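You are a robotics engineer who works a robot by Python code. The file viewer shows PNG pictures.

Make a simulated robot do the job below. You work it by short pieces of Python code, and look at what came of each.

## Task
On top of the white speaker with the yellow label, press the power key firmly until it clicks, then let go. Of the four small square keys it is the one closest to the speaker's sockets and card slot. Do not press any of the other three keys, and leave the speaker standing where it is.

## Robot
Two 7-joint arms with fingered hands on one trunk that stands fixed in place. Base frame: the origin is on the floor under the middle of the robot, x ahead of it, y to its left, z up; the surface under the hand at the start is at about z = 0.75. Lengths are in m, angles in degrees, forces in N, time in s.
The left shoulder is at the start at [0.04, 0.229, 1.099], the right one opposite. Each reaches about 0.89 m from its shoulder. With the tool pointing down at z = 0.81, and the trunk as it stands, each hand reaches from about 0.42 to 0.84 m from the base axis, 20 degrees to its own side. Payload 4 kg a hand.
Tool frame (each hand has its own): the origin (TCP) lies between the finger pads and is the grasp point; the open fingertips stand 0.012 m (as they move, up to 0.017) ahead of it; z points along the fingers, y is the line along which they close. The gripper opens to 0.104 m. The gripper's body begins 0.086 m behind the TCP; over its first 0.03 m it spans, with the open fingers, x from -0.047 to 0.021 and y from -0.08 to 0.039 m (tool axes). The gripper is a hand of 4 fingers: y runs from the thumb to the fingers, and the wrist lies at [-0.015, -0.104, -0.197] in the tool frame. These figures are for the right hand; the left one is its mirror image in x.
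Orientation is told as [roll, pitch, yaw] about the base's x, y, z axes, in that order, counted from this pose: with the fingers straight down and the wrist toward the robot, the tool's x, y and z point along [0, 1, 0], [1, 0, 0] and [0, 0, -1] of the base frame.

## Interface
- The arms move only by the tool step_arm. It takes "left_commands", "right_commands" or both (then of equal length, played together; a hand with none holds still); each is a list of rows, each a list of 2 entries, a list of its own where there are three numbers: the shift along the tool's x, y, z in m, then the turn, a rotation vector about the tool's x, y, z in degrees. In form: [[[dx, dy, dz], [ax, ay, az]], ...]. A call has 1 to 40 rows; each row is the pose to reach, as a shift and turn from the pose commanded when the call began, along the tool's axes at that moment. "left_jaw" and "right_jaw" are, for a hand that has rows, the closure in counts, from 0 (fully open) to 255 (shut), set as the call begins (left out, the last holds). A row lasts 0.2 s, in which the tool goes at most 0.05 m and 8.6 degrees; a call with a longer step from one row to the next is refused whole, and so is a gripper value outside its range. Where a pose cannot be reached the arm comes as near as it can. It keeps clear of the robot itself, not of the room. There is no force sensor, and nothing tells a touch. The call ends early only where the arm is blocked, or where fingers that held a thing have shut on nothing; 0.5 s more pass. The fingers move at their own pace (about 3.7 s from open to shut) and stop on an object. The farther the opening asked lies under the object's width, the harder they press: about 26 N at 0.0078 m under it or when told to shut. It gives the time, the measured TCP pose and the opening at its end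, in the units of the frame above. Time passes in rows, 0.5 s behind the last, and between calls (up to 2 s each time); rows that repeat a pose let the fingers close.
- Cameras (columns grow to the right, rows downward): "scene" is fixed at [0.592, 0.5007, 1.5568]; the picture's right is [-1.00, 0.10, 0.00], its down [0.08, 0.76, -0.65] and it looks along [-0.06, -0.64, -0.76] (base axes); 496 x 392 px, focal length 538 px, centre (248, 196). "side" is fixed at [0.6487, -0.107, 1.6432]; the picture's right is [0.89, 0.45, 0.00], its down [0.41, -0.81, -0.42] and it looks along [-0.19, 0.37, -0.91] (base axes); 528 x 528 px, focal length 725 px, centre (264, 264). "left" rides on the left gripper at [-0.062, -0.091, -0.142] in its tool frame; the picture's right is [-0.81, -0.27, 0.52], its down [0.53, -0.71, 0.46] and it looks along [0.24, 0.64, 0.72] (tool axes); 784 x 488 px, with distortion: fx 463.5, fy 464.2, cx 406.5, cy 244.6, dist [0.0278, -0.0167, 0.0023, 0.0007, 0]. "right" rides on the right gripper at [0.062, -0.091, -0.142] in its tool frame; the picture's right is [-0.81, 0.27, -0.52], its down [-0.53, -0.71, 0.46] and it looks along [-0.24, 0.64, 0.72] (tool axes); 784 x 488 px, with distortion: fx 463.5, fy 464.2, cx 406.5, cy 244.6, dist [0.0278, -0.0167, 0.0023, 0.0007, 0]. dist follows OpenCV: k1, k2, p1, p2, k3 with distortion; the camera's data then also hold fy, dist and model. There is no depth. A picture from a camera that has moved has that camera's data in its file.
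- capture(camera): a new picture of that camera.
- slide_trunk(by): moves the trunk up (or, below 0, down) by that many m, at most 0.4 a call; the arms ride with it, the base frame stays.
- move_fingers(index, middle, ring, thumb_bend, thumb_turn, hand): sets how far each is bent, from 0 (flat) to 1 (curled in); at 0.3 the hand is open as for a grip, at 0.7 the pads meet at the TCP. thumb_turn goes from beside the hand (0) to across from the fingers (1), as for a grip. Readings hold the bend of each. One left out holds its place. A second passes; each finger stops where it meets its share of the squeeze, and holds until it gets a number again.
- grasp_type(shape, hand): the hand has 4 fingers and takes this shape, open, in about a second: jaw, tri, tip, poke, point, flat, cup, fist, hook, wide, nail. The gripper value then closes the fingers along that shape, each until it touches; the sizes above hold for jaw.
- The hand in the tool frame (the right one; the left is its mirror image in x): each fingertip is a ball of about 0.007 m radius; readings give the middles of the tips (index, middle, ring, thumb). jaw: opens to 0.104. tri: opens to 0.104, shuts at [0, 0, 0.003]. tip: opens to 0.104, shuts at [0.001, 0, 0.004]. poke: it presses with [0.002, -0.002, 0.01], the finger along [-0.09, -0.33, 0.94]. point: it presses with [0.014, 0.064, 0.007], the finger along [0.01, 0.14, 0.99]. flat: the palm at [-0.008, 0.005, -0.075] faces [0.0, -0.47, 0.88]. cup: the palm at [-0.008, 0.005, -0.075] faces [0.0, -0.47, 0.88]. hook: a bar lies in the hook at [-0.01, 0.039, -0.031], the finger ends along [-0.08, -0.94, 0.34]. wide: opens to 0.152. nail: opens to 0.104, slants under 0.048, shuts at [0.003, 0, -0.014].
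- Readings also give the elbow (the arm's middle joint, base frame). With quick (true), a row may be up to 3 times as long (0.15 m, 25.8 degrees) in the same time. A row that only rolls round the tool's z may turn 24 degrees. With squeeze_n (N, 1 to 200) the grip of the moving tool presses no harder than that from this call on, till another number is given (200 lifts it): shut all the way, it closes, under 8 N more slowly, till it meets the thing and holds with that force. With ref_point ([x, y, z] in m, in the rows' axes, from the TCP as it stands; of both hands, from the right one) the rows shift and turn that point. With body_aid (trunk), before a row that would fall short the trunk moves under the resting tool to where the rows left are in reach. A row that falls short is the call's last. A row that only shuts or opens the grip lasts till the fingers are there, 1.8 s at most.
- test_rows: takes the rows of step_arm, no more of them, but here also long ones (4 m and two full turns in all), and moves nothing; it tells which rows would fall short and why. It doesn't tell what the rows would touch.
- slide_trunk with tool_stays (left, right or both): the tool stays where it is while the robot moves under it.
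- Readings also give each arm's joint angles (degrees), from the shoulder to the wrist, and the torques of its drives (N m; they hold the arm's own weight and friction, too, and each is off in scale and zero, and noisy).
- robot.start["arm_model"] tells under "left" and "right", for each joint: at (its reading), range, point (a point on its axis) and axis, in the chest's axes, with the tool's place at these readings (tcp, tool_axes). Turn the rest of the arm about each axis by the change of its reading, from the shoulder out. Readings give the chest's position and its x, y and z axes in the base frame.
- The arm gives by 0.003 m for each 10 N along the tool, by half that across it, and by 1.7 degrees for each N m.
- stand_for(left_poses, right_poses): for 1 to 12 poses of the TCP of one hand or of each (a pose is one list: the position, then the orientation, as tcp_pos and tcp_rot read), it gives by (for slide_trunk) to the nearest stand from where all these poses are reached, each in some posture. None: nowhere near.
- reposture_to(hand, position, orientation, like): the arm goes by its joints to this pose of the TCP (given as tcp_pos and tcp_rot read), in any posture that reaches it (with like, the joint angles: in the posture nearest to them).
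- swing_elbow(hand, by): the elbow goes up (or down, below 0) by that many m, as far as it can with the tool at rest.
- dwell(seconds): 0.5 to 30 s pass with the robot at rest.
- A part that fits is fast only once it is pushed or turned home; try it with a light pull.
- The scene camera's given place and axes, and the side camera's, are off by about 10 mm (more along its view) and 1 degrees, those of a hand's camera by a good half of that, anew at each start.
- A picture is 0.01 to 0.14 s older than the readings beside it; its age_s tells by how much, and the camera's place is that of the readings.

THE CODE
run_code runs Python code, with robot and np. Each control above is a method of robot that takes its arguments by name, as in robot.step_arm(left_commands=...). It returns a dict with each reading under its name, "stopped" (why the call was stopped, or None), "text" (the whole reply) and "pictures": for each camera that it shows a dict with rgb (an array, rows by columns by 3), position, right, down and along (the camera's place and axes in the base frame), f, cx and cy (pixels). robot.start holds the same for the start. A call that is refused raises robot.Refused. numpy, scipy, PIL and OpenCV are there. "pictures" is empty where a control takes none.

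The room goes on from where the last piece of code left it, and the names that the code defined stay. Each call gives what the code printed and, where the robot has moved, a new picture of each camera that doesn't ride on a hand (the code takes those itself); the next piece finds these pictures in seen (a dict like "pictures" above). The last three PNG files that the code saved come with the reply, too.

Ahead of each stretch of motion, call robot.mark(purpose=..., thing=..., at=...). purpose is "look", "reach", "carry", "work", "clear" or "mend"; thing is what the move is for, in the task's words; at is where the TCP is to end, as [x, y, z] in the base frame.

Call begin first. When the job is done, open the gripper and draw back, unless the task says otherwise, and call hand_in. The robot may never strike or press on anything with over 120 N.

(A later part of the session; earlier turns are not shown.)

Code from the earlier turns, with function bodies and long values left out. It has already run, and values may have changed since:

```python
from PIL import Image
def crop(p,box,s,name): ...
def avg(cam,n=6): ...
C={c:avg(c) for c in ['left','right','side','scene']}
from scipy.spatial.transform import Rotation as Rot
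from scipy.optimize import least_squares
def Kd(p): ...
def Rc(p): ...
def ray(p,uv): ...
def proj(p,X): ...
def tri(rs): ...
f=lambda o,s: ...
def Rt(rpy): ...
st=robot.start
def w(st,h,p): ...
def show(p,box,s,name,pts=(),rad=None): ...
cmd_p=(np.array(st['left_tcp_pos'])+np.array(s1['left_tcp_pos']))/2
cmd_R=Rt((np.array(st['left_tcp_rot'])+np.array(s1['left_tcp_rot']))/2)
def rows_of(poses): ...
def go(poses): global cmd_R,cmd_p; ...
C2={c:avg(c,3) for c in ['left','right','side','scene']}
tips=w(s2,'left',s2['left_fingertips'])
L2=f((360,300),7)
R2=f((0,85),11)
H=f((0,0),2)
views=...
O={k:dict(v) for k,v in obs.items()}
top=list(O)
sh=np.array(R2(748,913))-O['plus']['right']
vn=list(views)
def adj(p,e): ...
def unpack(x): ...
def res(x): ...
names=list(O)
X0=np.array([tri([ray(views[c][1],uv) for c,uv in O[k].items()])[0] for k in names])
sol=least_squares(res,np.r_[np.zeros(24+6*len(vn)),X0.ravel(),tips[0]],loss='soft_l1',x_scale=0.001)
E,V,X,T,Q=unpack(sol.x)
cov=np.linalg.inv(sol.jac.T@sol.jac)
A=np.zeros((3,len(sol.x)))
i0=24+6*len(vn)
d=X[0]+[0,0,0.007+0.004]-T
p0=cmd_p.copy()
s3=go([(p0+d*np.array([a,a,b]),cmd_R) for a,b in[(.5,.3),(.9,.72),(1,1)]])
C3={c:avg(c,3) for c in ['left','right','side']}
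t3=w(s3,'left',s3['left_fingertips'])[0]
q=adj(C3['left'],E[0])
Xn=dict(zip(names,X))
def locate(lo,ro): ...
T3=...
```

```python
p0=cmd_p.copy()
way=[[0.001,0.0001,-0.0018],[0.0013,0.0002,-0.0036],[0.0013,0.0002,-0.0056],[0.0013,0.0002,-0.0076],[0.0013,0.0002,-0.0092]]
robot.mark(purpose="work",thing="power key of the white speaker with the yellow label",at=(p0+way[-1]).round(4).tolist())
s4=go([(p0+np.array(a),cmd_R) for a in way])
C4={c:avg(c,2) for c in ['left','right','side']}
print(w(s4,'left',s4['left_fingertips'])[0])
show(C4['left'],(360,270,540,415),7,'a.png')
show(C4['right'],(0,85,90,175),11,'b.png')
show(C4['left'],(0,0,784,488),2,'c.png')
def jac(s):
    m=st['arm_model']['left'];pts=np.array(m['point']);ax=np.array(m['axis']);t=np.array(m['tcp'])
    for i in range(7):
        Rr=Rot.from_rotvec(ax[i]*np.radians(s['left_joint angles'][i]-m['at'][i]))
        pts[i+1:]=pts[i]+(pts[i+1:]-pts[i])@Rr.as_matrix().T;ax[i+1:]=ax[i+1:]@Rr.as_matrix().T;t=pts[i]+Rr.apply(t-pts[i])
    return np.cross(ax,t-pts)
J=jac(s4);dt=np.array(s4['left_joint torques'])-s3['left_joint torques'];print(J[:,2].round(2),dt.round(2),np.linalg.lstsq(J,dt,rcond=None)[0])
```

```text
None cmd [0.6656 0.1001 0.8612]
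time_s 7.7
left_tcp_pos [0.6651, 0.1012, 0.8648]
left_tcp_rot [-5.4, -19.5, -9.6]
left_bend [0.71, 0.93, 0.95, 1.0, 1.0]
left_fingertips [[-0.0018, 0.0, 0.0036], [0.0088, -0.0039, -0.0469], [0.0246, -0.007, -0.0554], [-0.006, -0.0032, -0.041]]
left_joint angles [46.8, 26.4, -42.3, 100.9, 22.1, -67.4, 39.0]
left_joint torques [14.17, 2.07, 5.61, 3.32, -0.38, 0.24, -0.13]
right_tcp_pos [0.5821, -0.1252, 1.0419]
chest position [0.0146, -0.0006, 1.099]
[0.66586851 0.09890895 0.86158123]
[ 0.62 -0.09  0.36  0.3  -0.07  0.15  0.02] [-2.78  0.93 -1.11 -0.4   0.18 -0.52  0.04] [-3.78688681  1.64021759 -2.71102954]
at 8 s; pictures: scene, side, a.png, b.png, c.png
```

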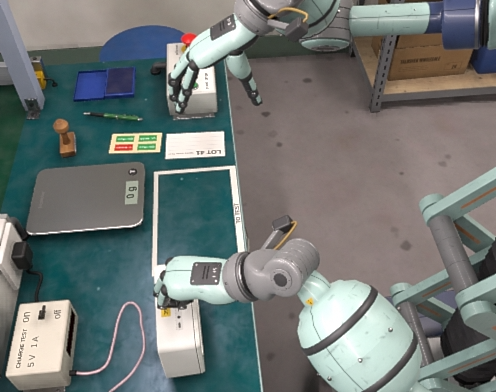

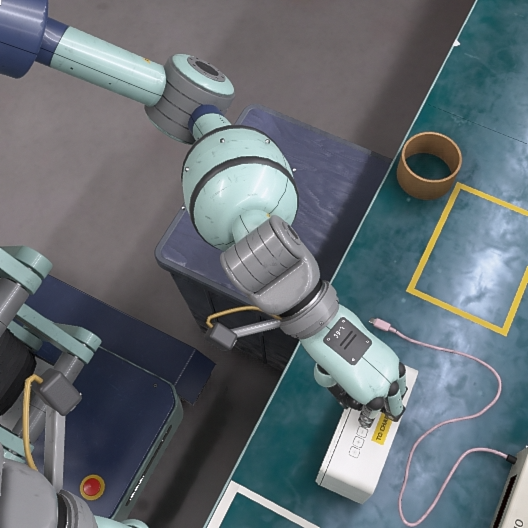

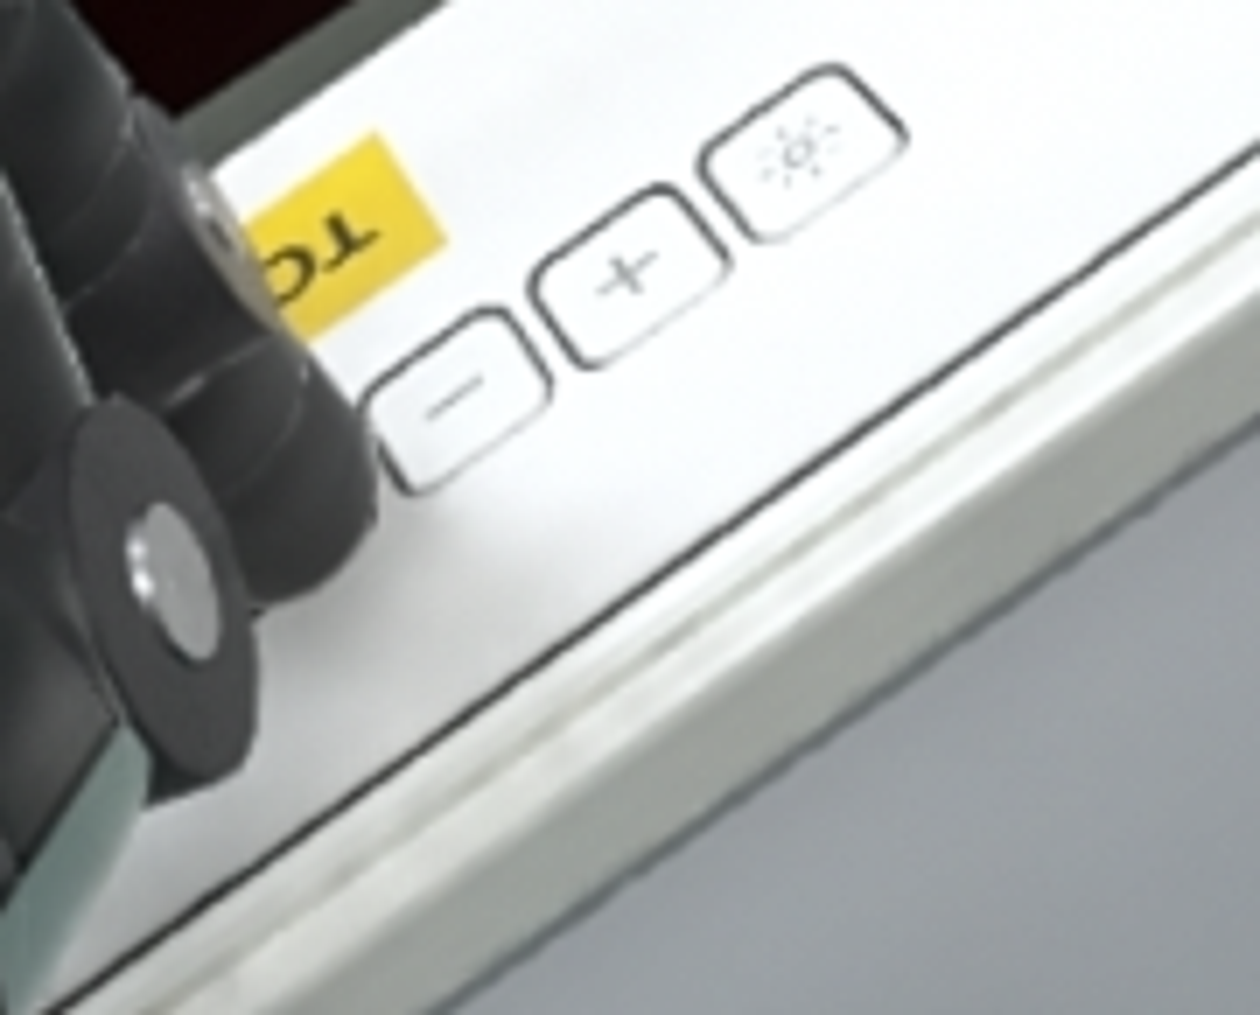

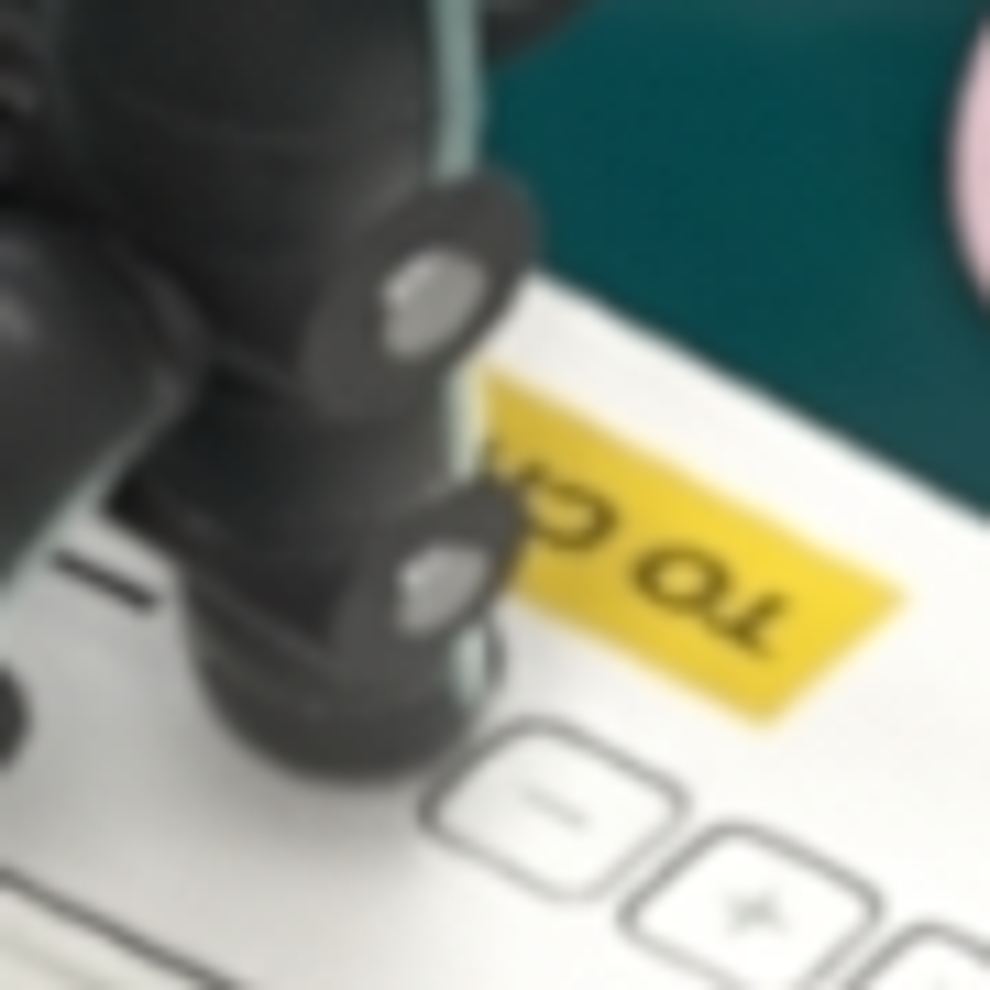

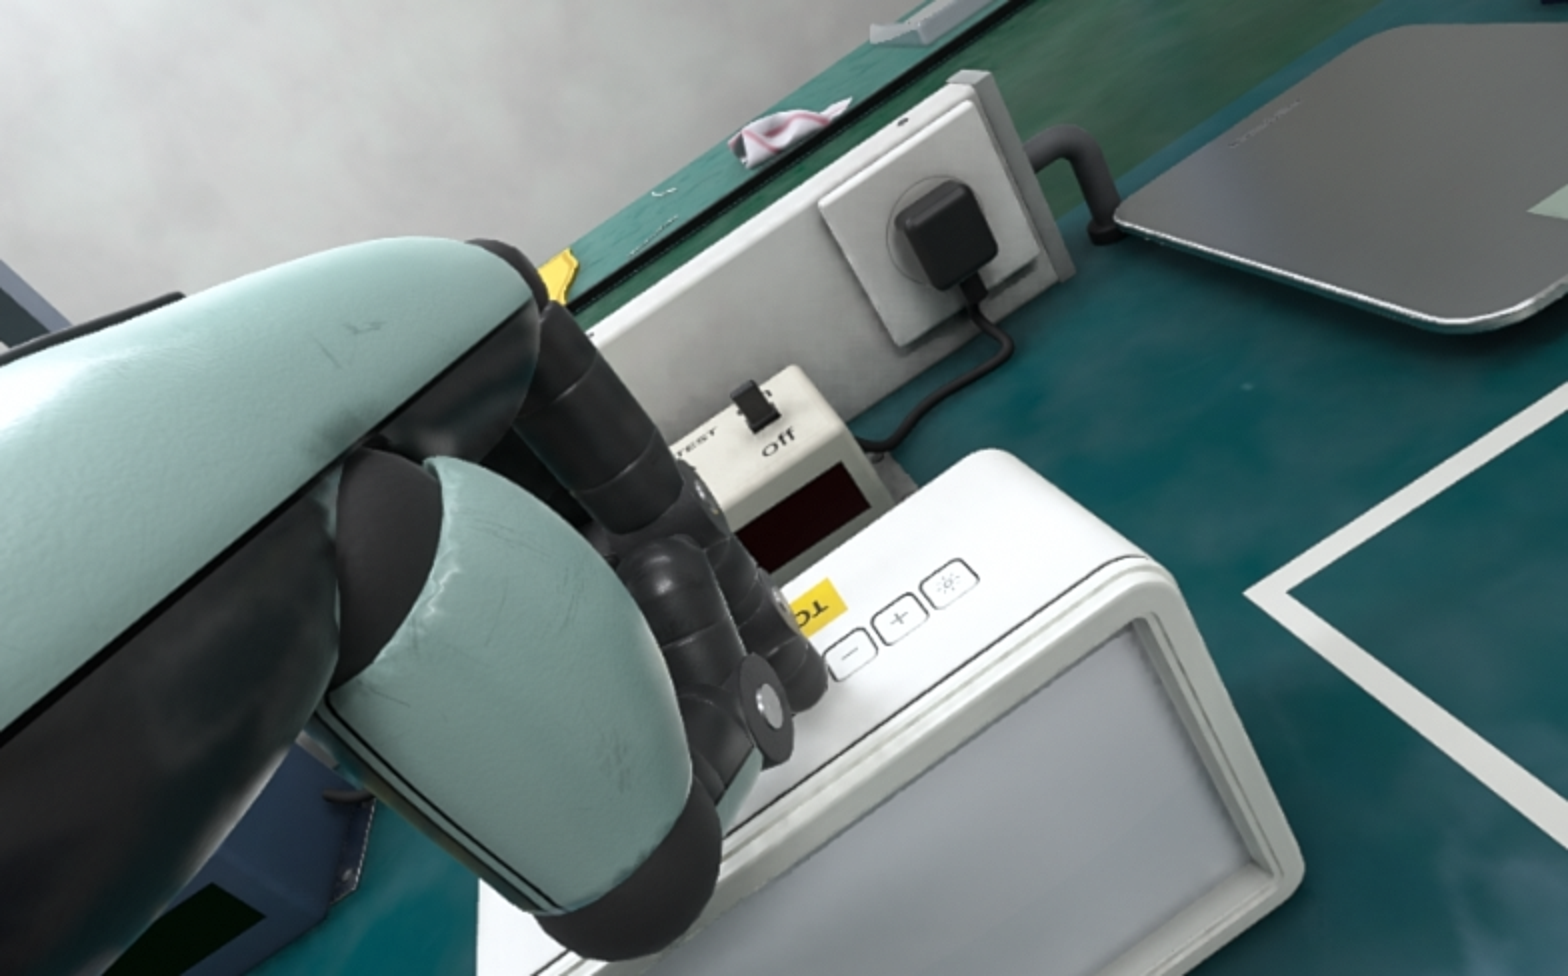

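```python
L4=f((360,270),7)
def locate2(lo,lout,ro):
    def r(x):
        q=adj(Q['left2'],np.r_[0,0,0,x[3:6]]); Tc=(T-Q['left2']['position'])@Rc(Q['left2']); q['position']=x[:3]-Rc(q)@Tc
        o=[];tp=x[:3]+x[6:]
        for k,uv in lo.items(): o+=list((proj(q,Xn[k])[0]-uv)/(.4 if k in top else .9))
        for oo,dd in [ray(Q['right'],np.array(R2(*u))-sh) for u in ro]+[ray(q,u) for u in lout]: o.append((np.linalg.norm(np.cross(tp-oo,dd))-0.007)/0.0004)
        return np.r_[o,x[3:6]/np.radians(.6),x[6:]/0.0015]
    s=least_squares(r,np.r_[T+d,np.zeros(6)],x_scale=0.001); print('hand',((s.x[:3]-X[0])*1000).round(2),'tip',((s.x[:3]+s.x[6:]-X[0])*1000).round(2),np.degrees(s.x[3:6]).round(2),s.fun.round(1))
locate2(dict(minus=L4(456,399),plus=L4(628,275),k4=L4(799,153),lTn=L4(450,240),lTf=L4(376,130),w1=H(1243,593),scr=H(903,121),d1=H(841,461)),
 [L4(*u) for u in[(265,607),(305,594),(340,563),(365,528),(378,480)]],[(190,640),(220,712),(280,765),(355,786),(425,765),(472,715)])
```

```text
hand [ 0.48 -0.29  4.5 ] tip [ 0.05 -0.05  4.13] [ 0.13 -0.06  0.02] [-0.5 -0.1 -0.3  0.2  0.2 -0.4  0.7  0.7  0.4 -0.3 -0.1 -0.1 -0.1  0.4
 -0.2 -0.6 -0.1 -0.9 -0.1  0.6 -0.5 -1.2 -0.   0.1 -0.1  0.3  0.7  0.2
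 -0.1  0.  -0.3  0.2 -0.3]
at 8 s; pictures: none, as the robot has not moved
```

```python
p0=cmd_p.copy()
way=[[0,0.0002,-0.0018],[0,0.0004,-0.0035]]
robot.mark(purpose="work",thing="power key of the white speaker with the yellow label",at=(p0+way[-1]).round(4).tolist())
s5=go([(p0+np.array(a),cmd_R) for a in way])
C5={c:avg(c,2) for c in ['left','right','side']}
print(w(s5,'left',s5['left_fingertips'])[0])
show(C5['left'],(360,270,540,415),7,'a.png')
show(C5['right'],(0,85,90,175),11,'b.png')
show(C5['left'],(0,0,784,488),2,'c.png')
J=jac(s5);dt=np.array(s5['left_joint torques'])-s3['left_joint torques'];print(J[:,2].round(2),dt.round(2),np.linalg.lstsq(J,dt,rcond=None)[0])
```

```text
None cmd [0.6656 0.1005 0.8577]
time_s 8.3
left_tcp_pos [0.6634, 0.1007, 0.8665]
left_tcp_rot [-5.6, -19.8, -9.7]
left_bend [0.71, 0.93, 0.95, 1.0, 1.0]
left_fingertips [[-0.0016, 0.0013, 0.0025], [0.0088, -0.0039, -0.0469], [0.0246, -0.007, -0.0554], [-0.006, -0.0032, -0.041]]
left_joint angles [46.5, 26.5, -42.2, 101.1, 21.9, -67.0, 39.0]
left_joint torques [11.18, 3.68, 4.27, 1.22, -0.19, -0.85, -0.31]
right_tcp_pos [0.5825, -0.1251, 1.042]
chest position [0.0149, 0.0008, 1.0985]
[0.66507488 0.09855075 0.86474629]
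[ 0.62 -0.09  0.36  0.3  -0.07  0.15  0.02] [-5.77  2.54 -2.45 -2.5   0.37 -1.61 -0.14] [-3.72355342  3.60021704 -7.70045418]
at 8 s; pictures: scene, side, a.png, b.png, c.png
```

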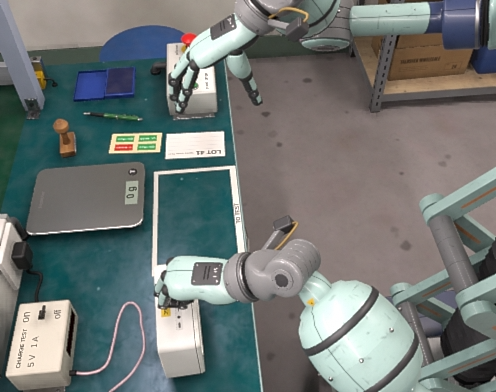

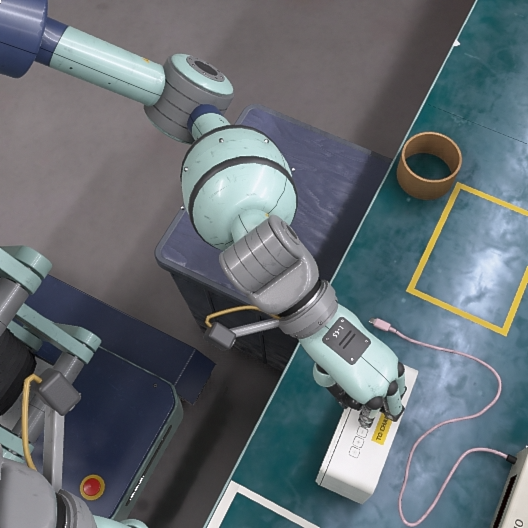

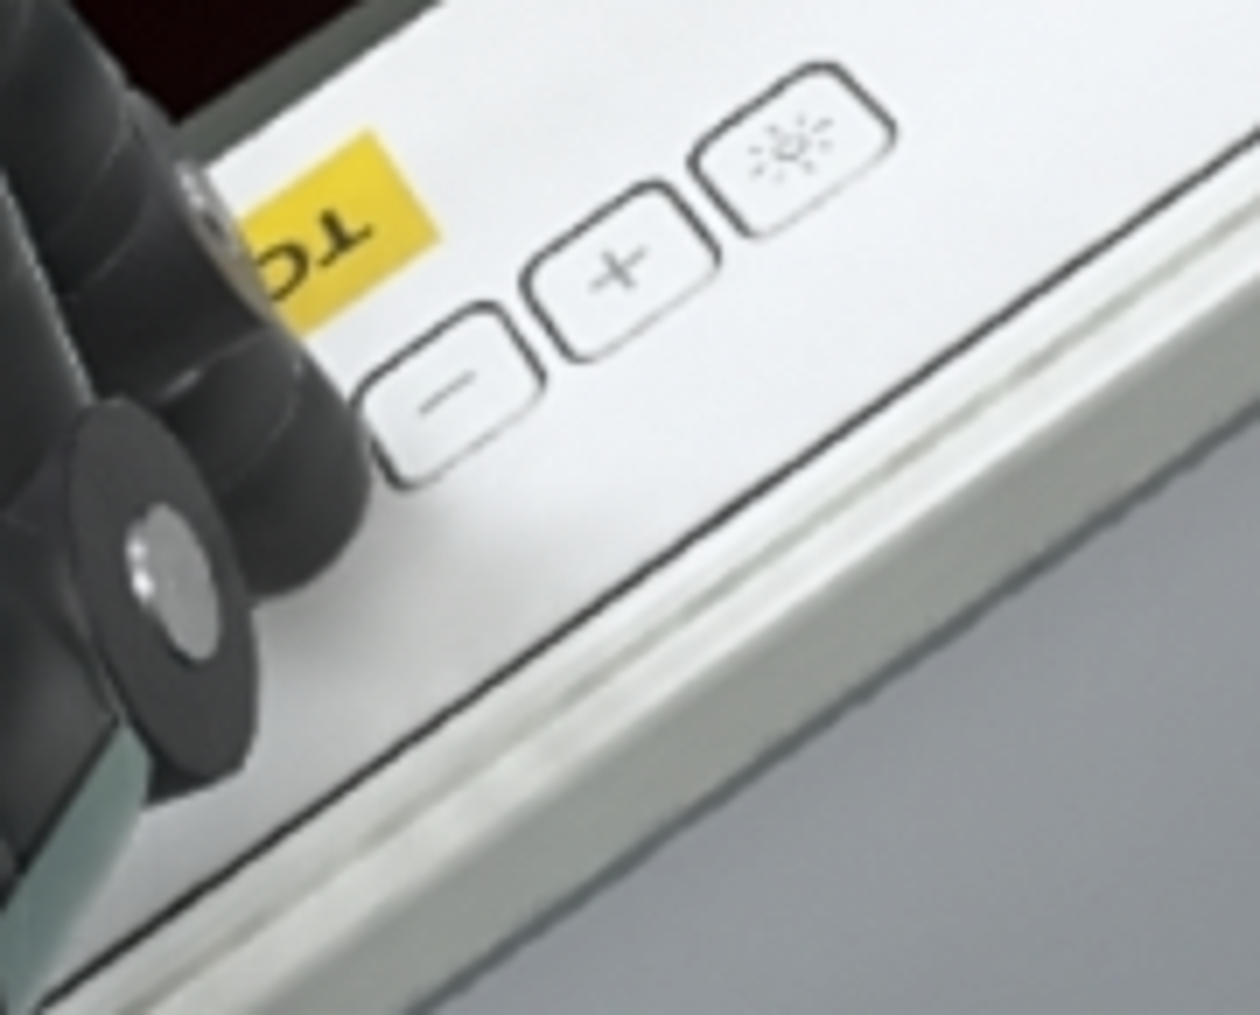

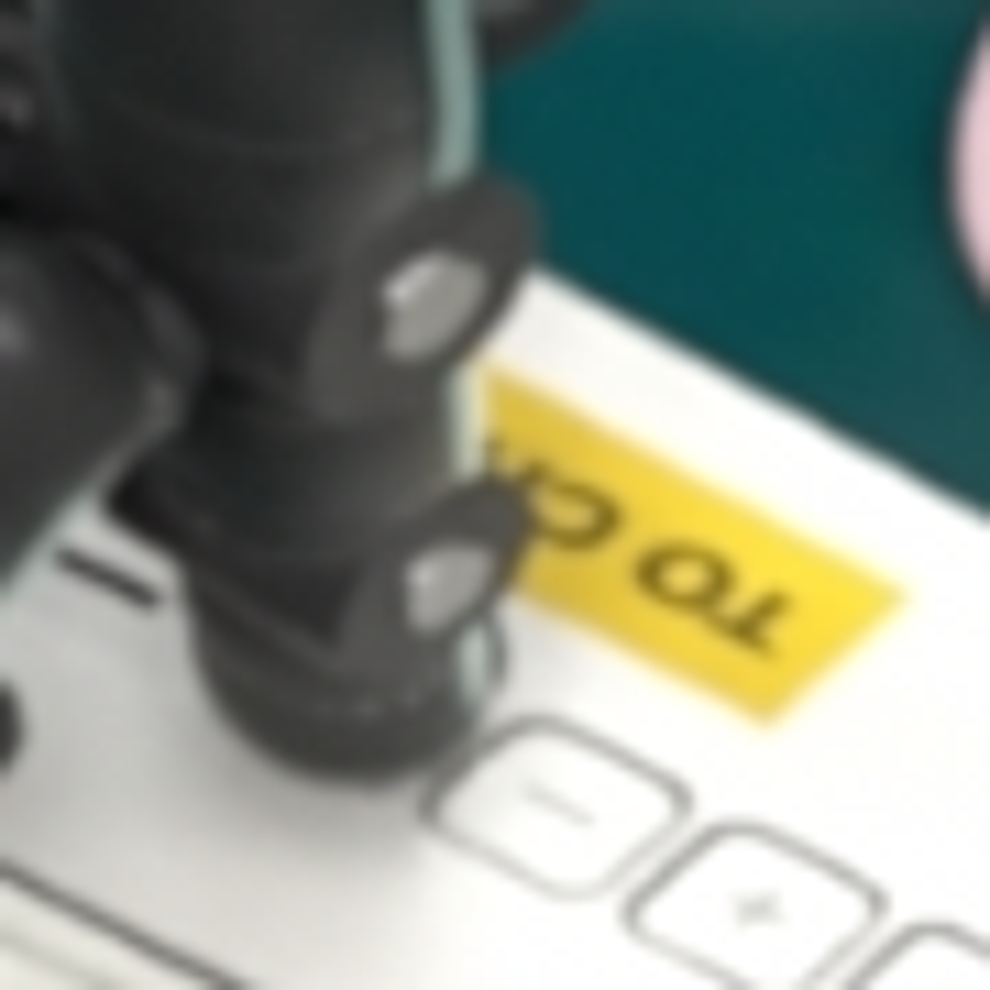

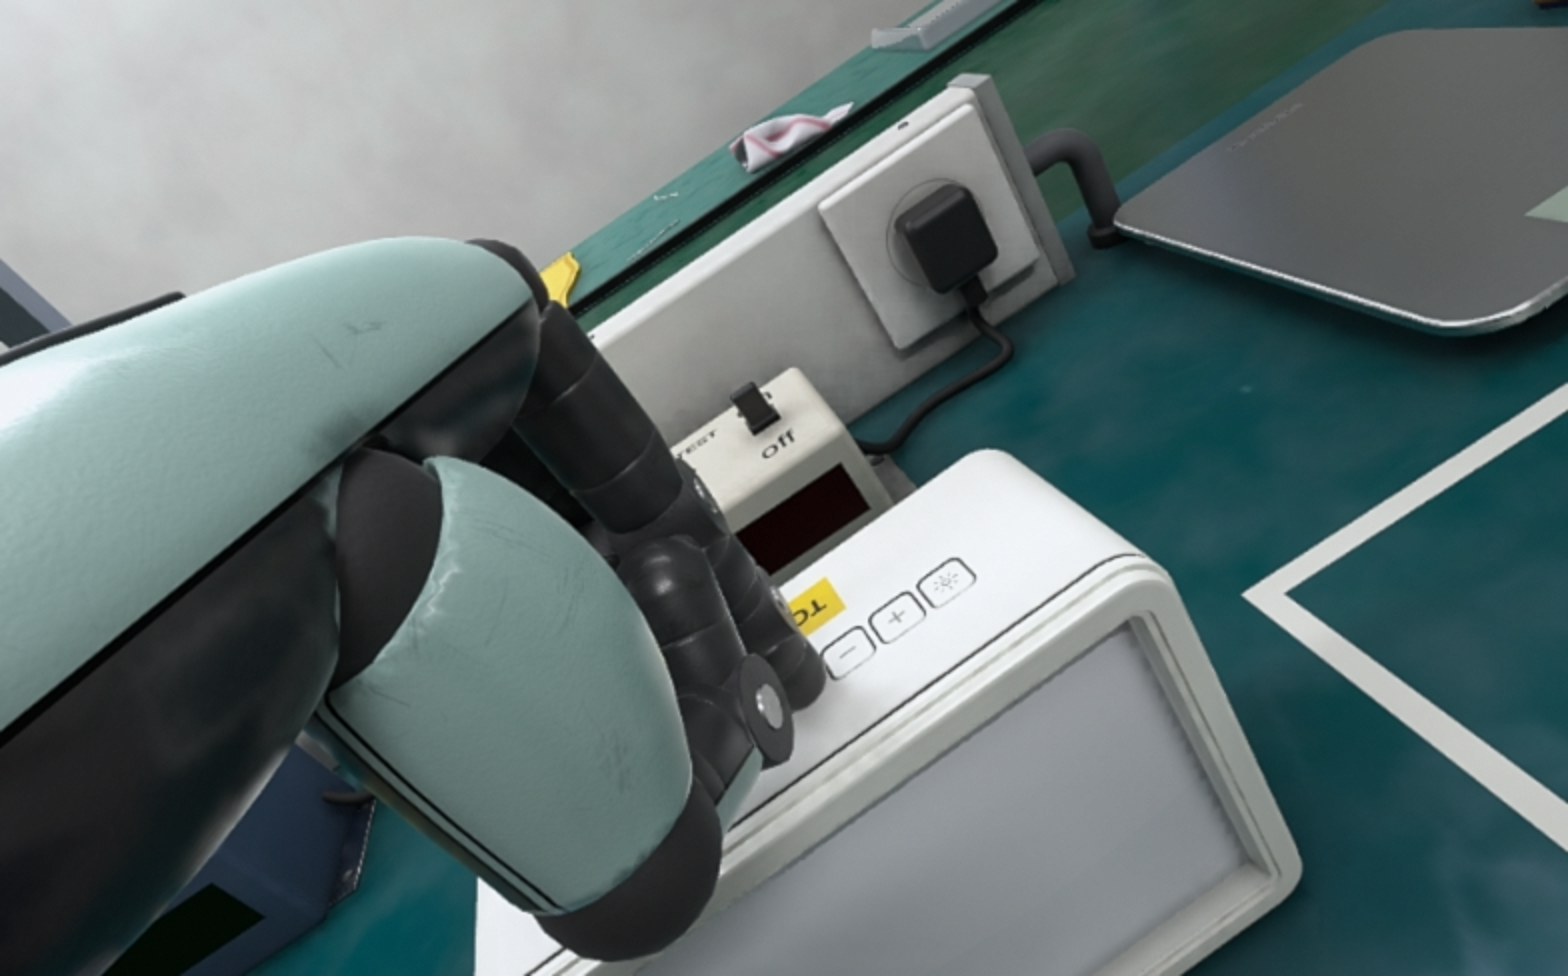

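```python
def withimg(q,p): q=dict(q);q['rgb']=p['rgb'];return q
ims=[]
for Cx,Tx in[(C2,T),(C3,T3),(C5,X[0]+[0.0002,-0.0001,0.0041])]:
    show(withimg(Q['side'],Cx['side']),(348,398,390,442),12,'t.png',[Tx],0.007); ims.append(np.array(Image.open('t.png')))
Image.fromarray(np.hstack(ims)).save('t.png')
a=np.array(Image.fromarray(C5['left']['rgb']).crop((380,315,440,370)).resize((960,880),Image.BICUBIC))/255.
Image.fromarray((a**0.7*255).astype(np.uint8)).save('a.png')
```

```text
at 8 s; pictures: t.png, a.png
```

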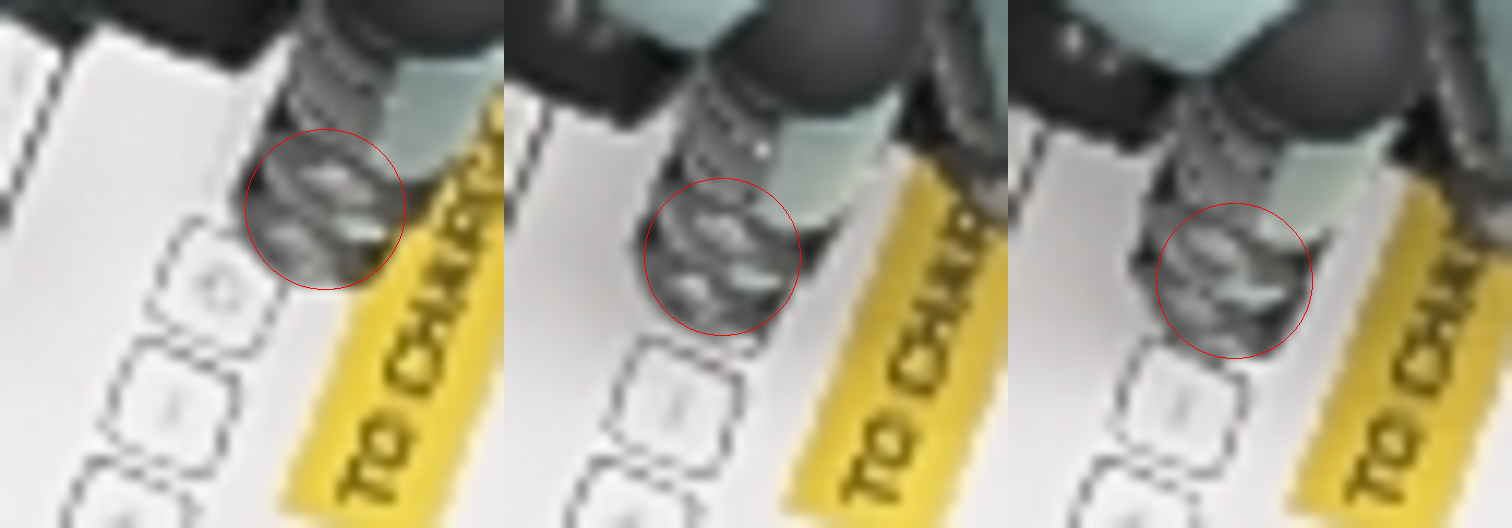

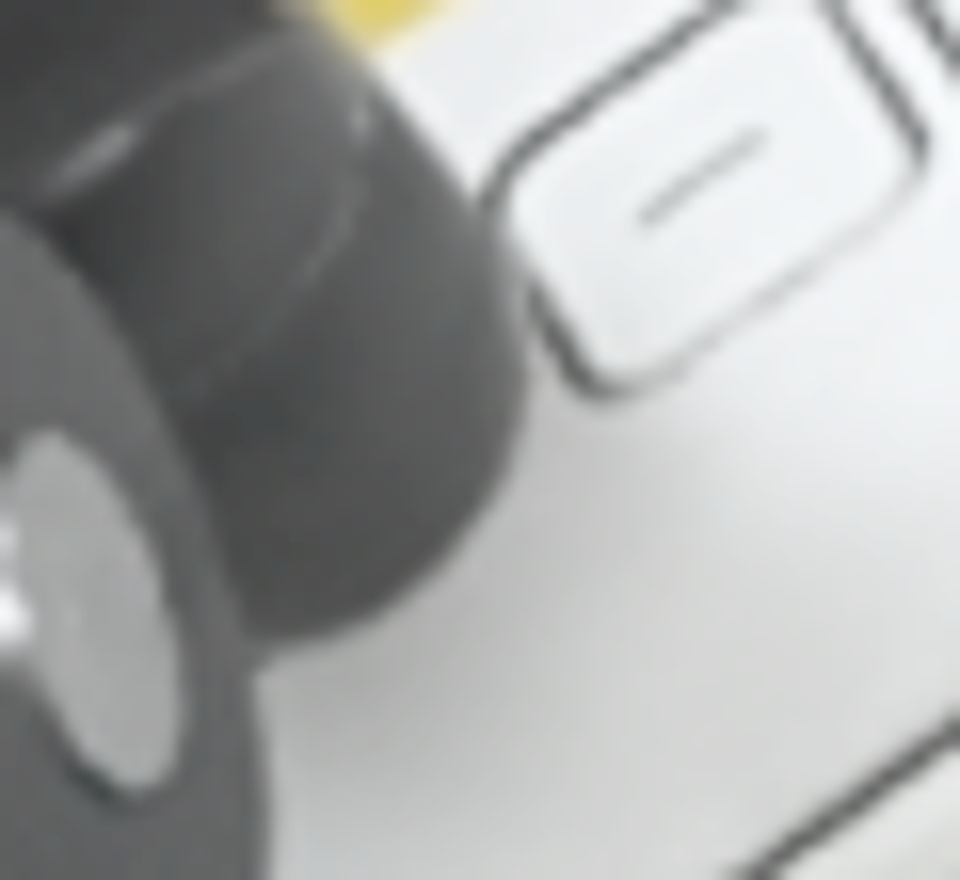

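```python
p0=cmd_p.copy()
way=[[0,0,0.006],[0,0,0.018],[-0.002,0.002,0.04],[-0.012,0.010,0.068],[-0.03,0.026,0.095],[-0.05,0.046,0.115],[-0.064,0.06,0.126],[-0.07,0.066,0.13]]
robot.mark(purpose="clear",thing="power key of the white speaker with the yellow label",at=(p0+way[-1]).round(4).tolist())
s6=go([(p0+np.array(a),cmd_R) for a in way])
C6={c:avg(c,2) for c in ['left','right','side']}
show(C6['left'],(0,0,784,488),2,'a.png')
show(C6['right'],(0,95,120,205),9,'b.png')
Image.fromarray(np.hstack([c['side']['rgb'][340:510,305:435] for c in(C,C6)])).resize((1300,850),Image.BICUBIC).save('c.png')
```

```text
None cmd [0.5956 0.1665 0.9877]
time_s 10.5
left_tcp_pos [0.5936, 0.1645, 0.9904]
left_tcp_rot [-5.4, -19.2, -9.6]
left_bend [0.71, 0.93, 0.95, 1.0, 1.0]
left_fingertips [[-0.0016, 0.0013, 0.0025], [0.0088, -0.0039, -0.0469], [0.0246, -0.007, -0.0554], [-0.006, -0.0032, -0.041]]
left_joint angles [52.7, 38.1, -32.7, 119.4, 38.0, -84.7, 39.9]
left_joint torques [15.48, 2.74, 6.12, 2.11, -0.61, 0.63, -0.09]
right_tcp_pos [0.5824, -0.125, 1.042]
chest position [0.0154, -0.0005, 1.0982]
at 10 s; pictures: scene, side, a.png, b.png, c.png
```

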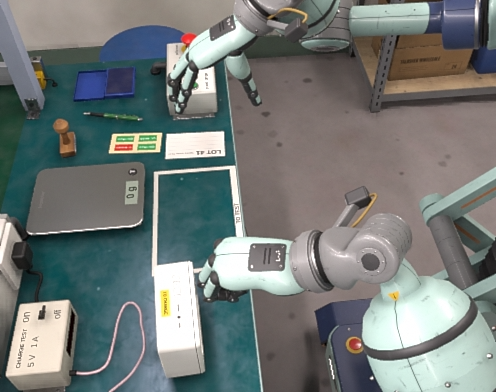

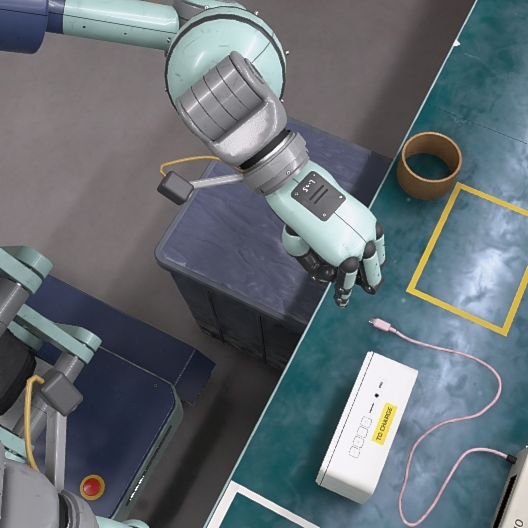

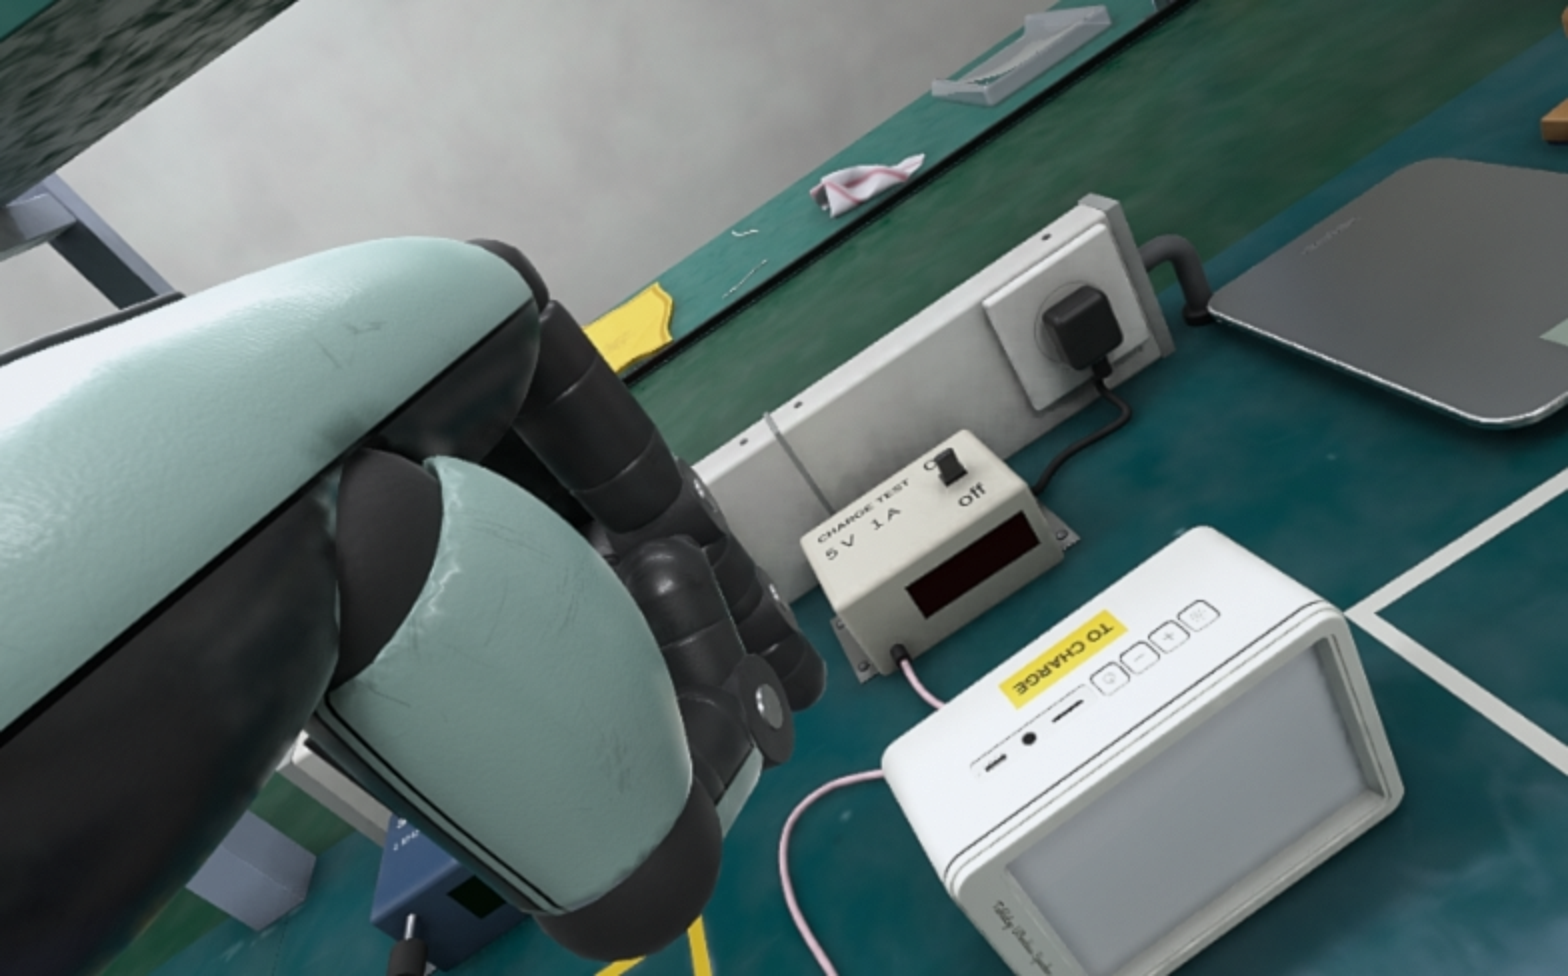

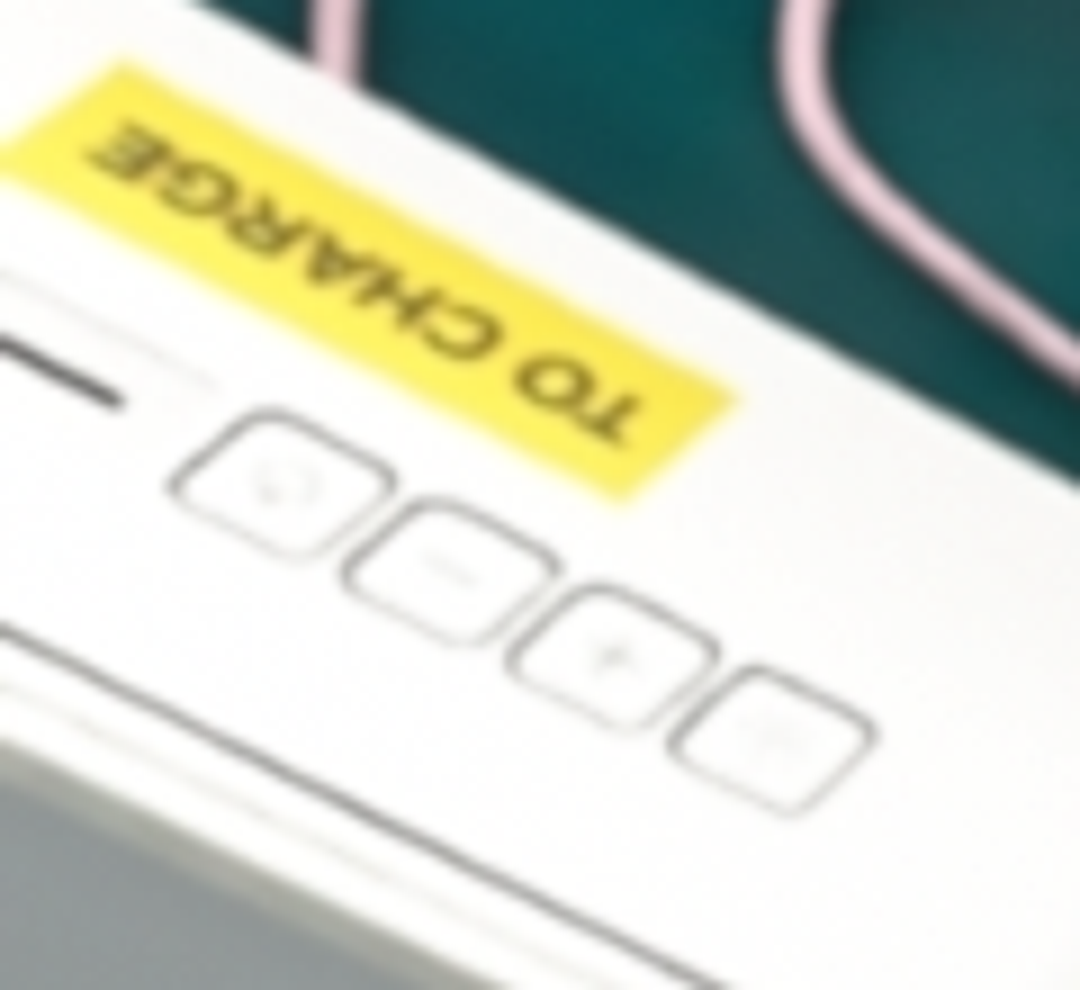

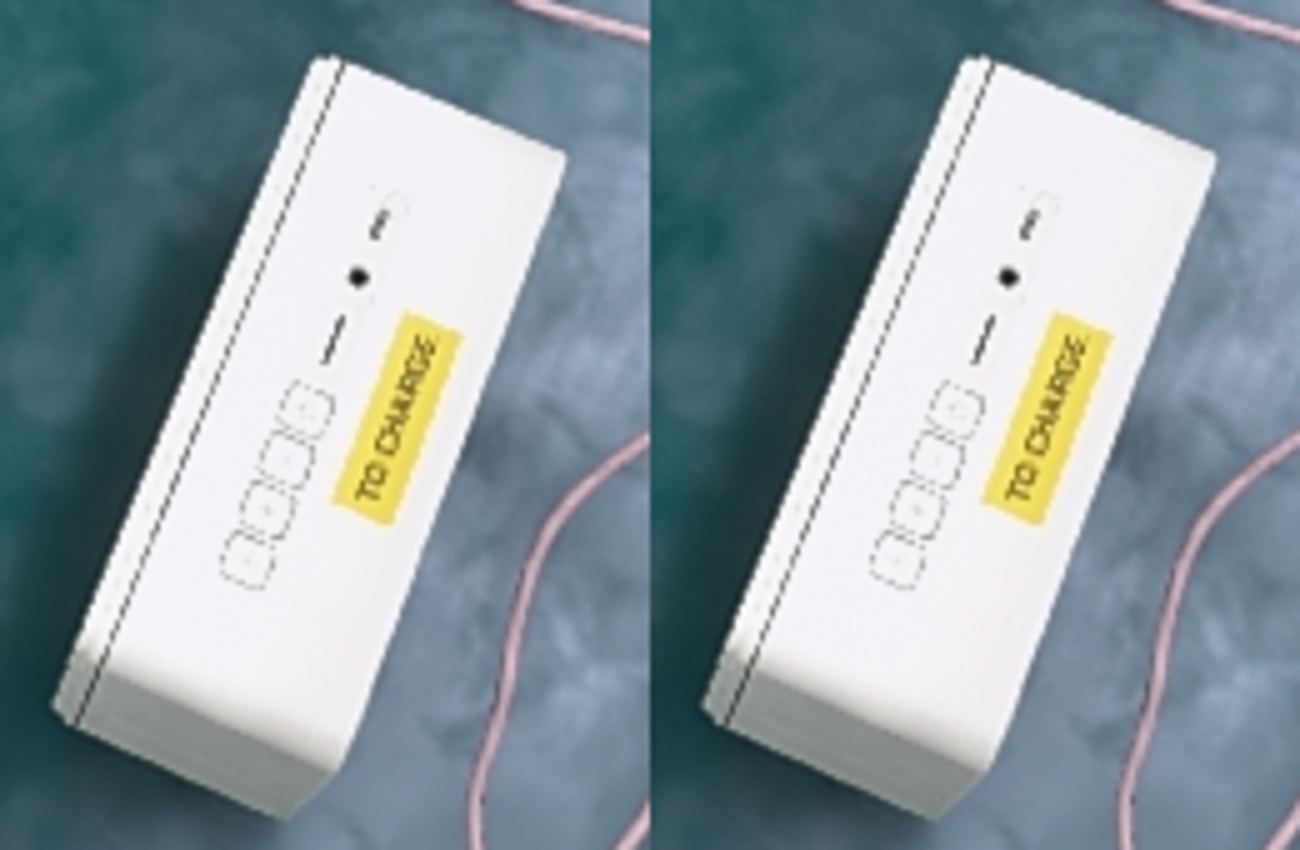

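```python
show(C6['left'],(470,285,630,405),8,'a.png')
Image.fromarray(np.hstack([c['right']['rgb'][70:300,0:170] for c in(C,C6)])).resize((1360,920),Image.BICUBIC).save('b.png')
Image.fromarray(np.hstack([c['left']['rgb'][320:370,388:428] for c in(C3,C4,C5)])).resize((1560,650),Image.BICUBIC).save('c.png')
```

```text
at 10 s; pictures: a.png, b.png, c.png
```

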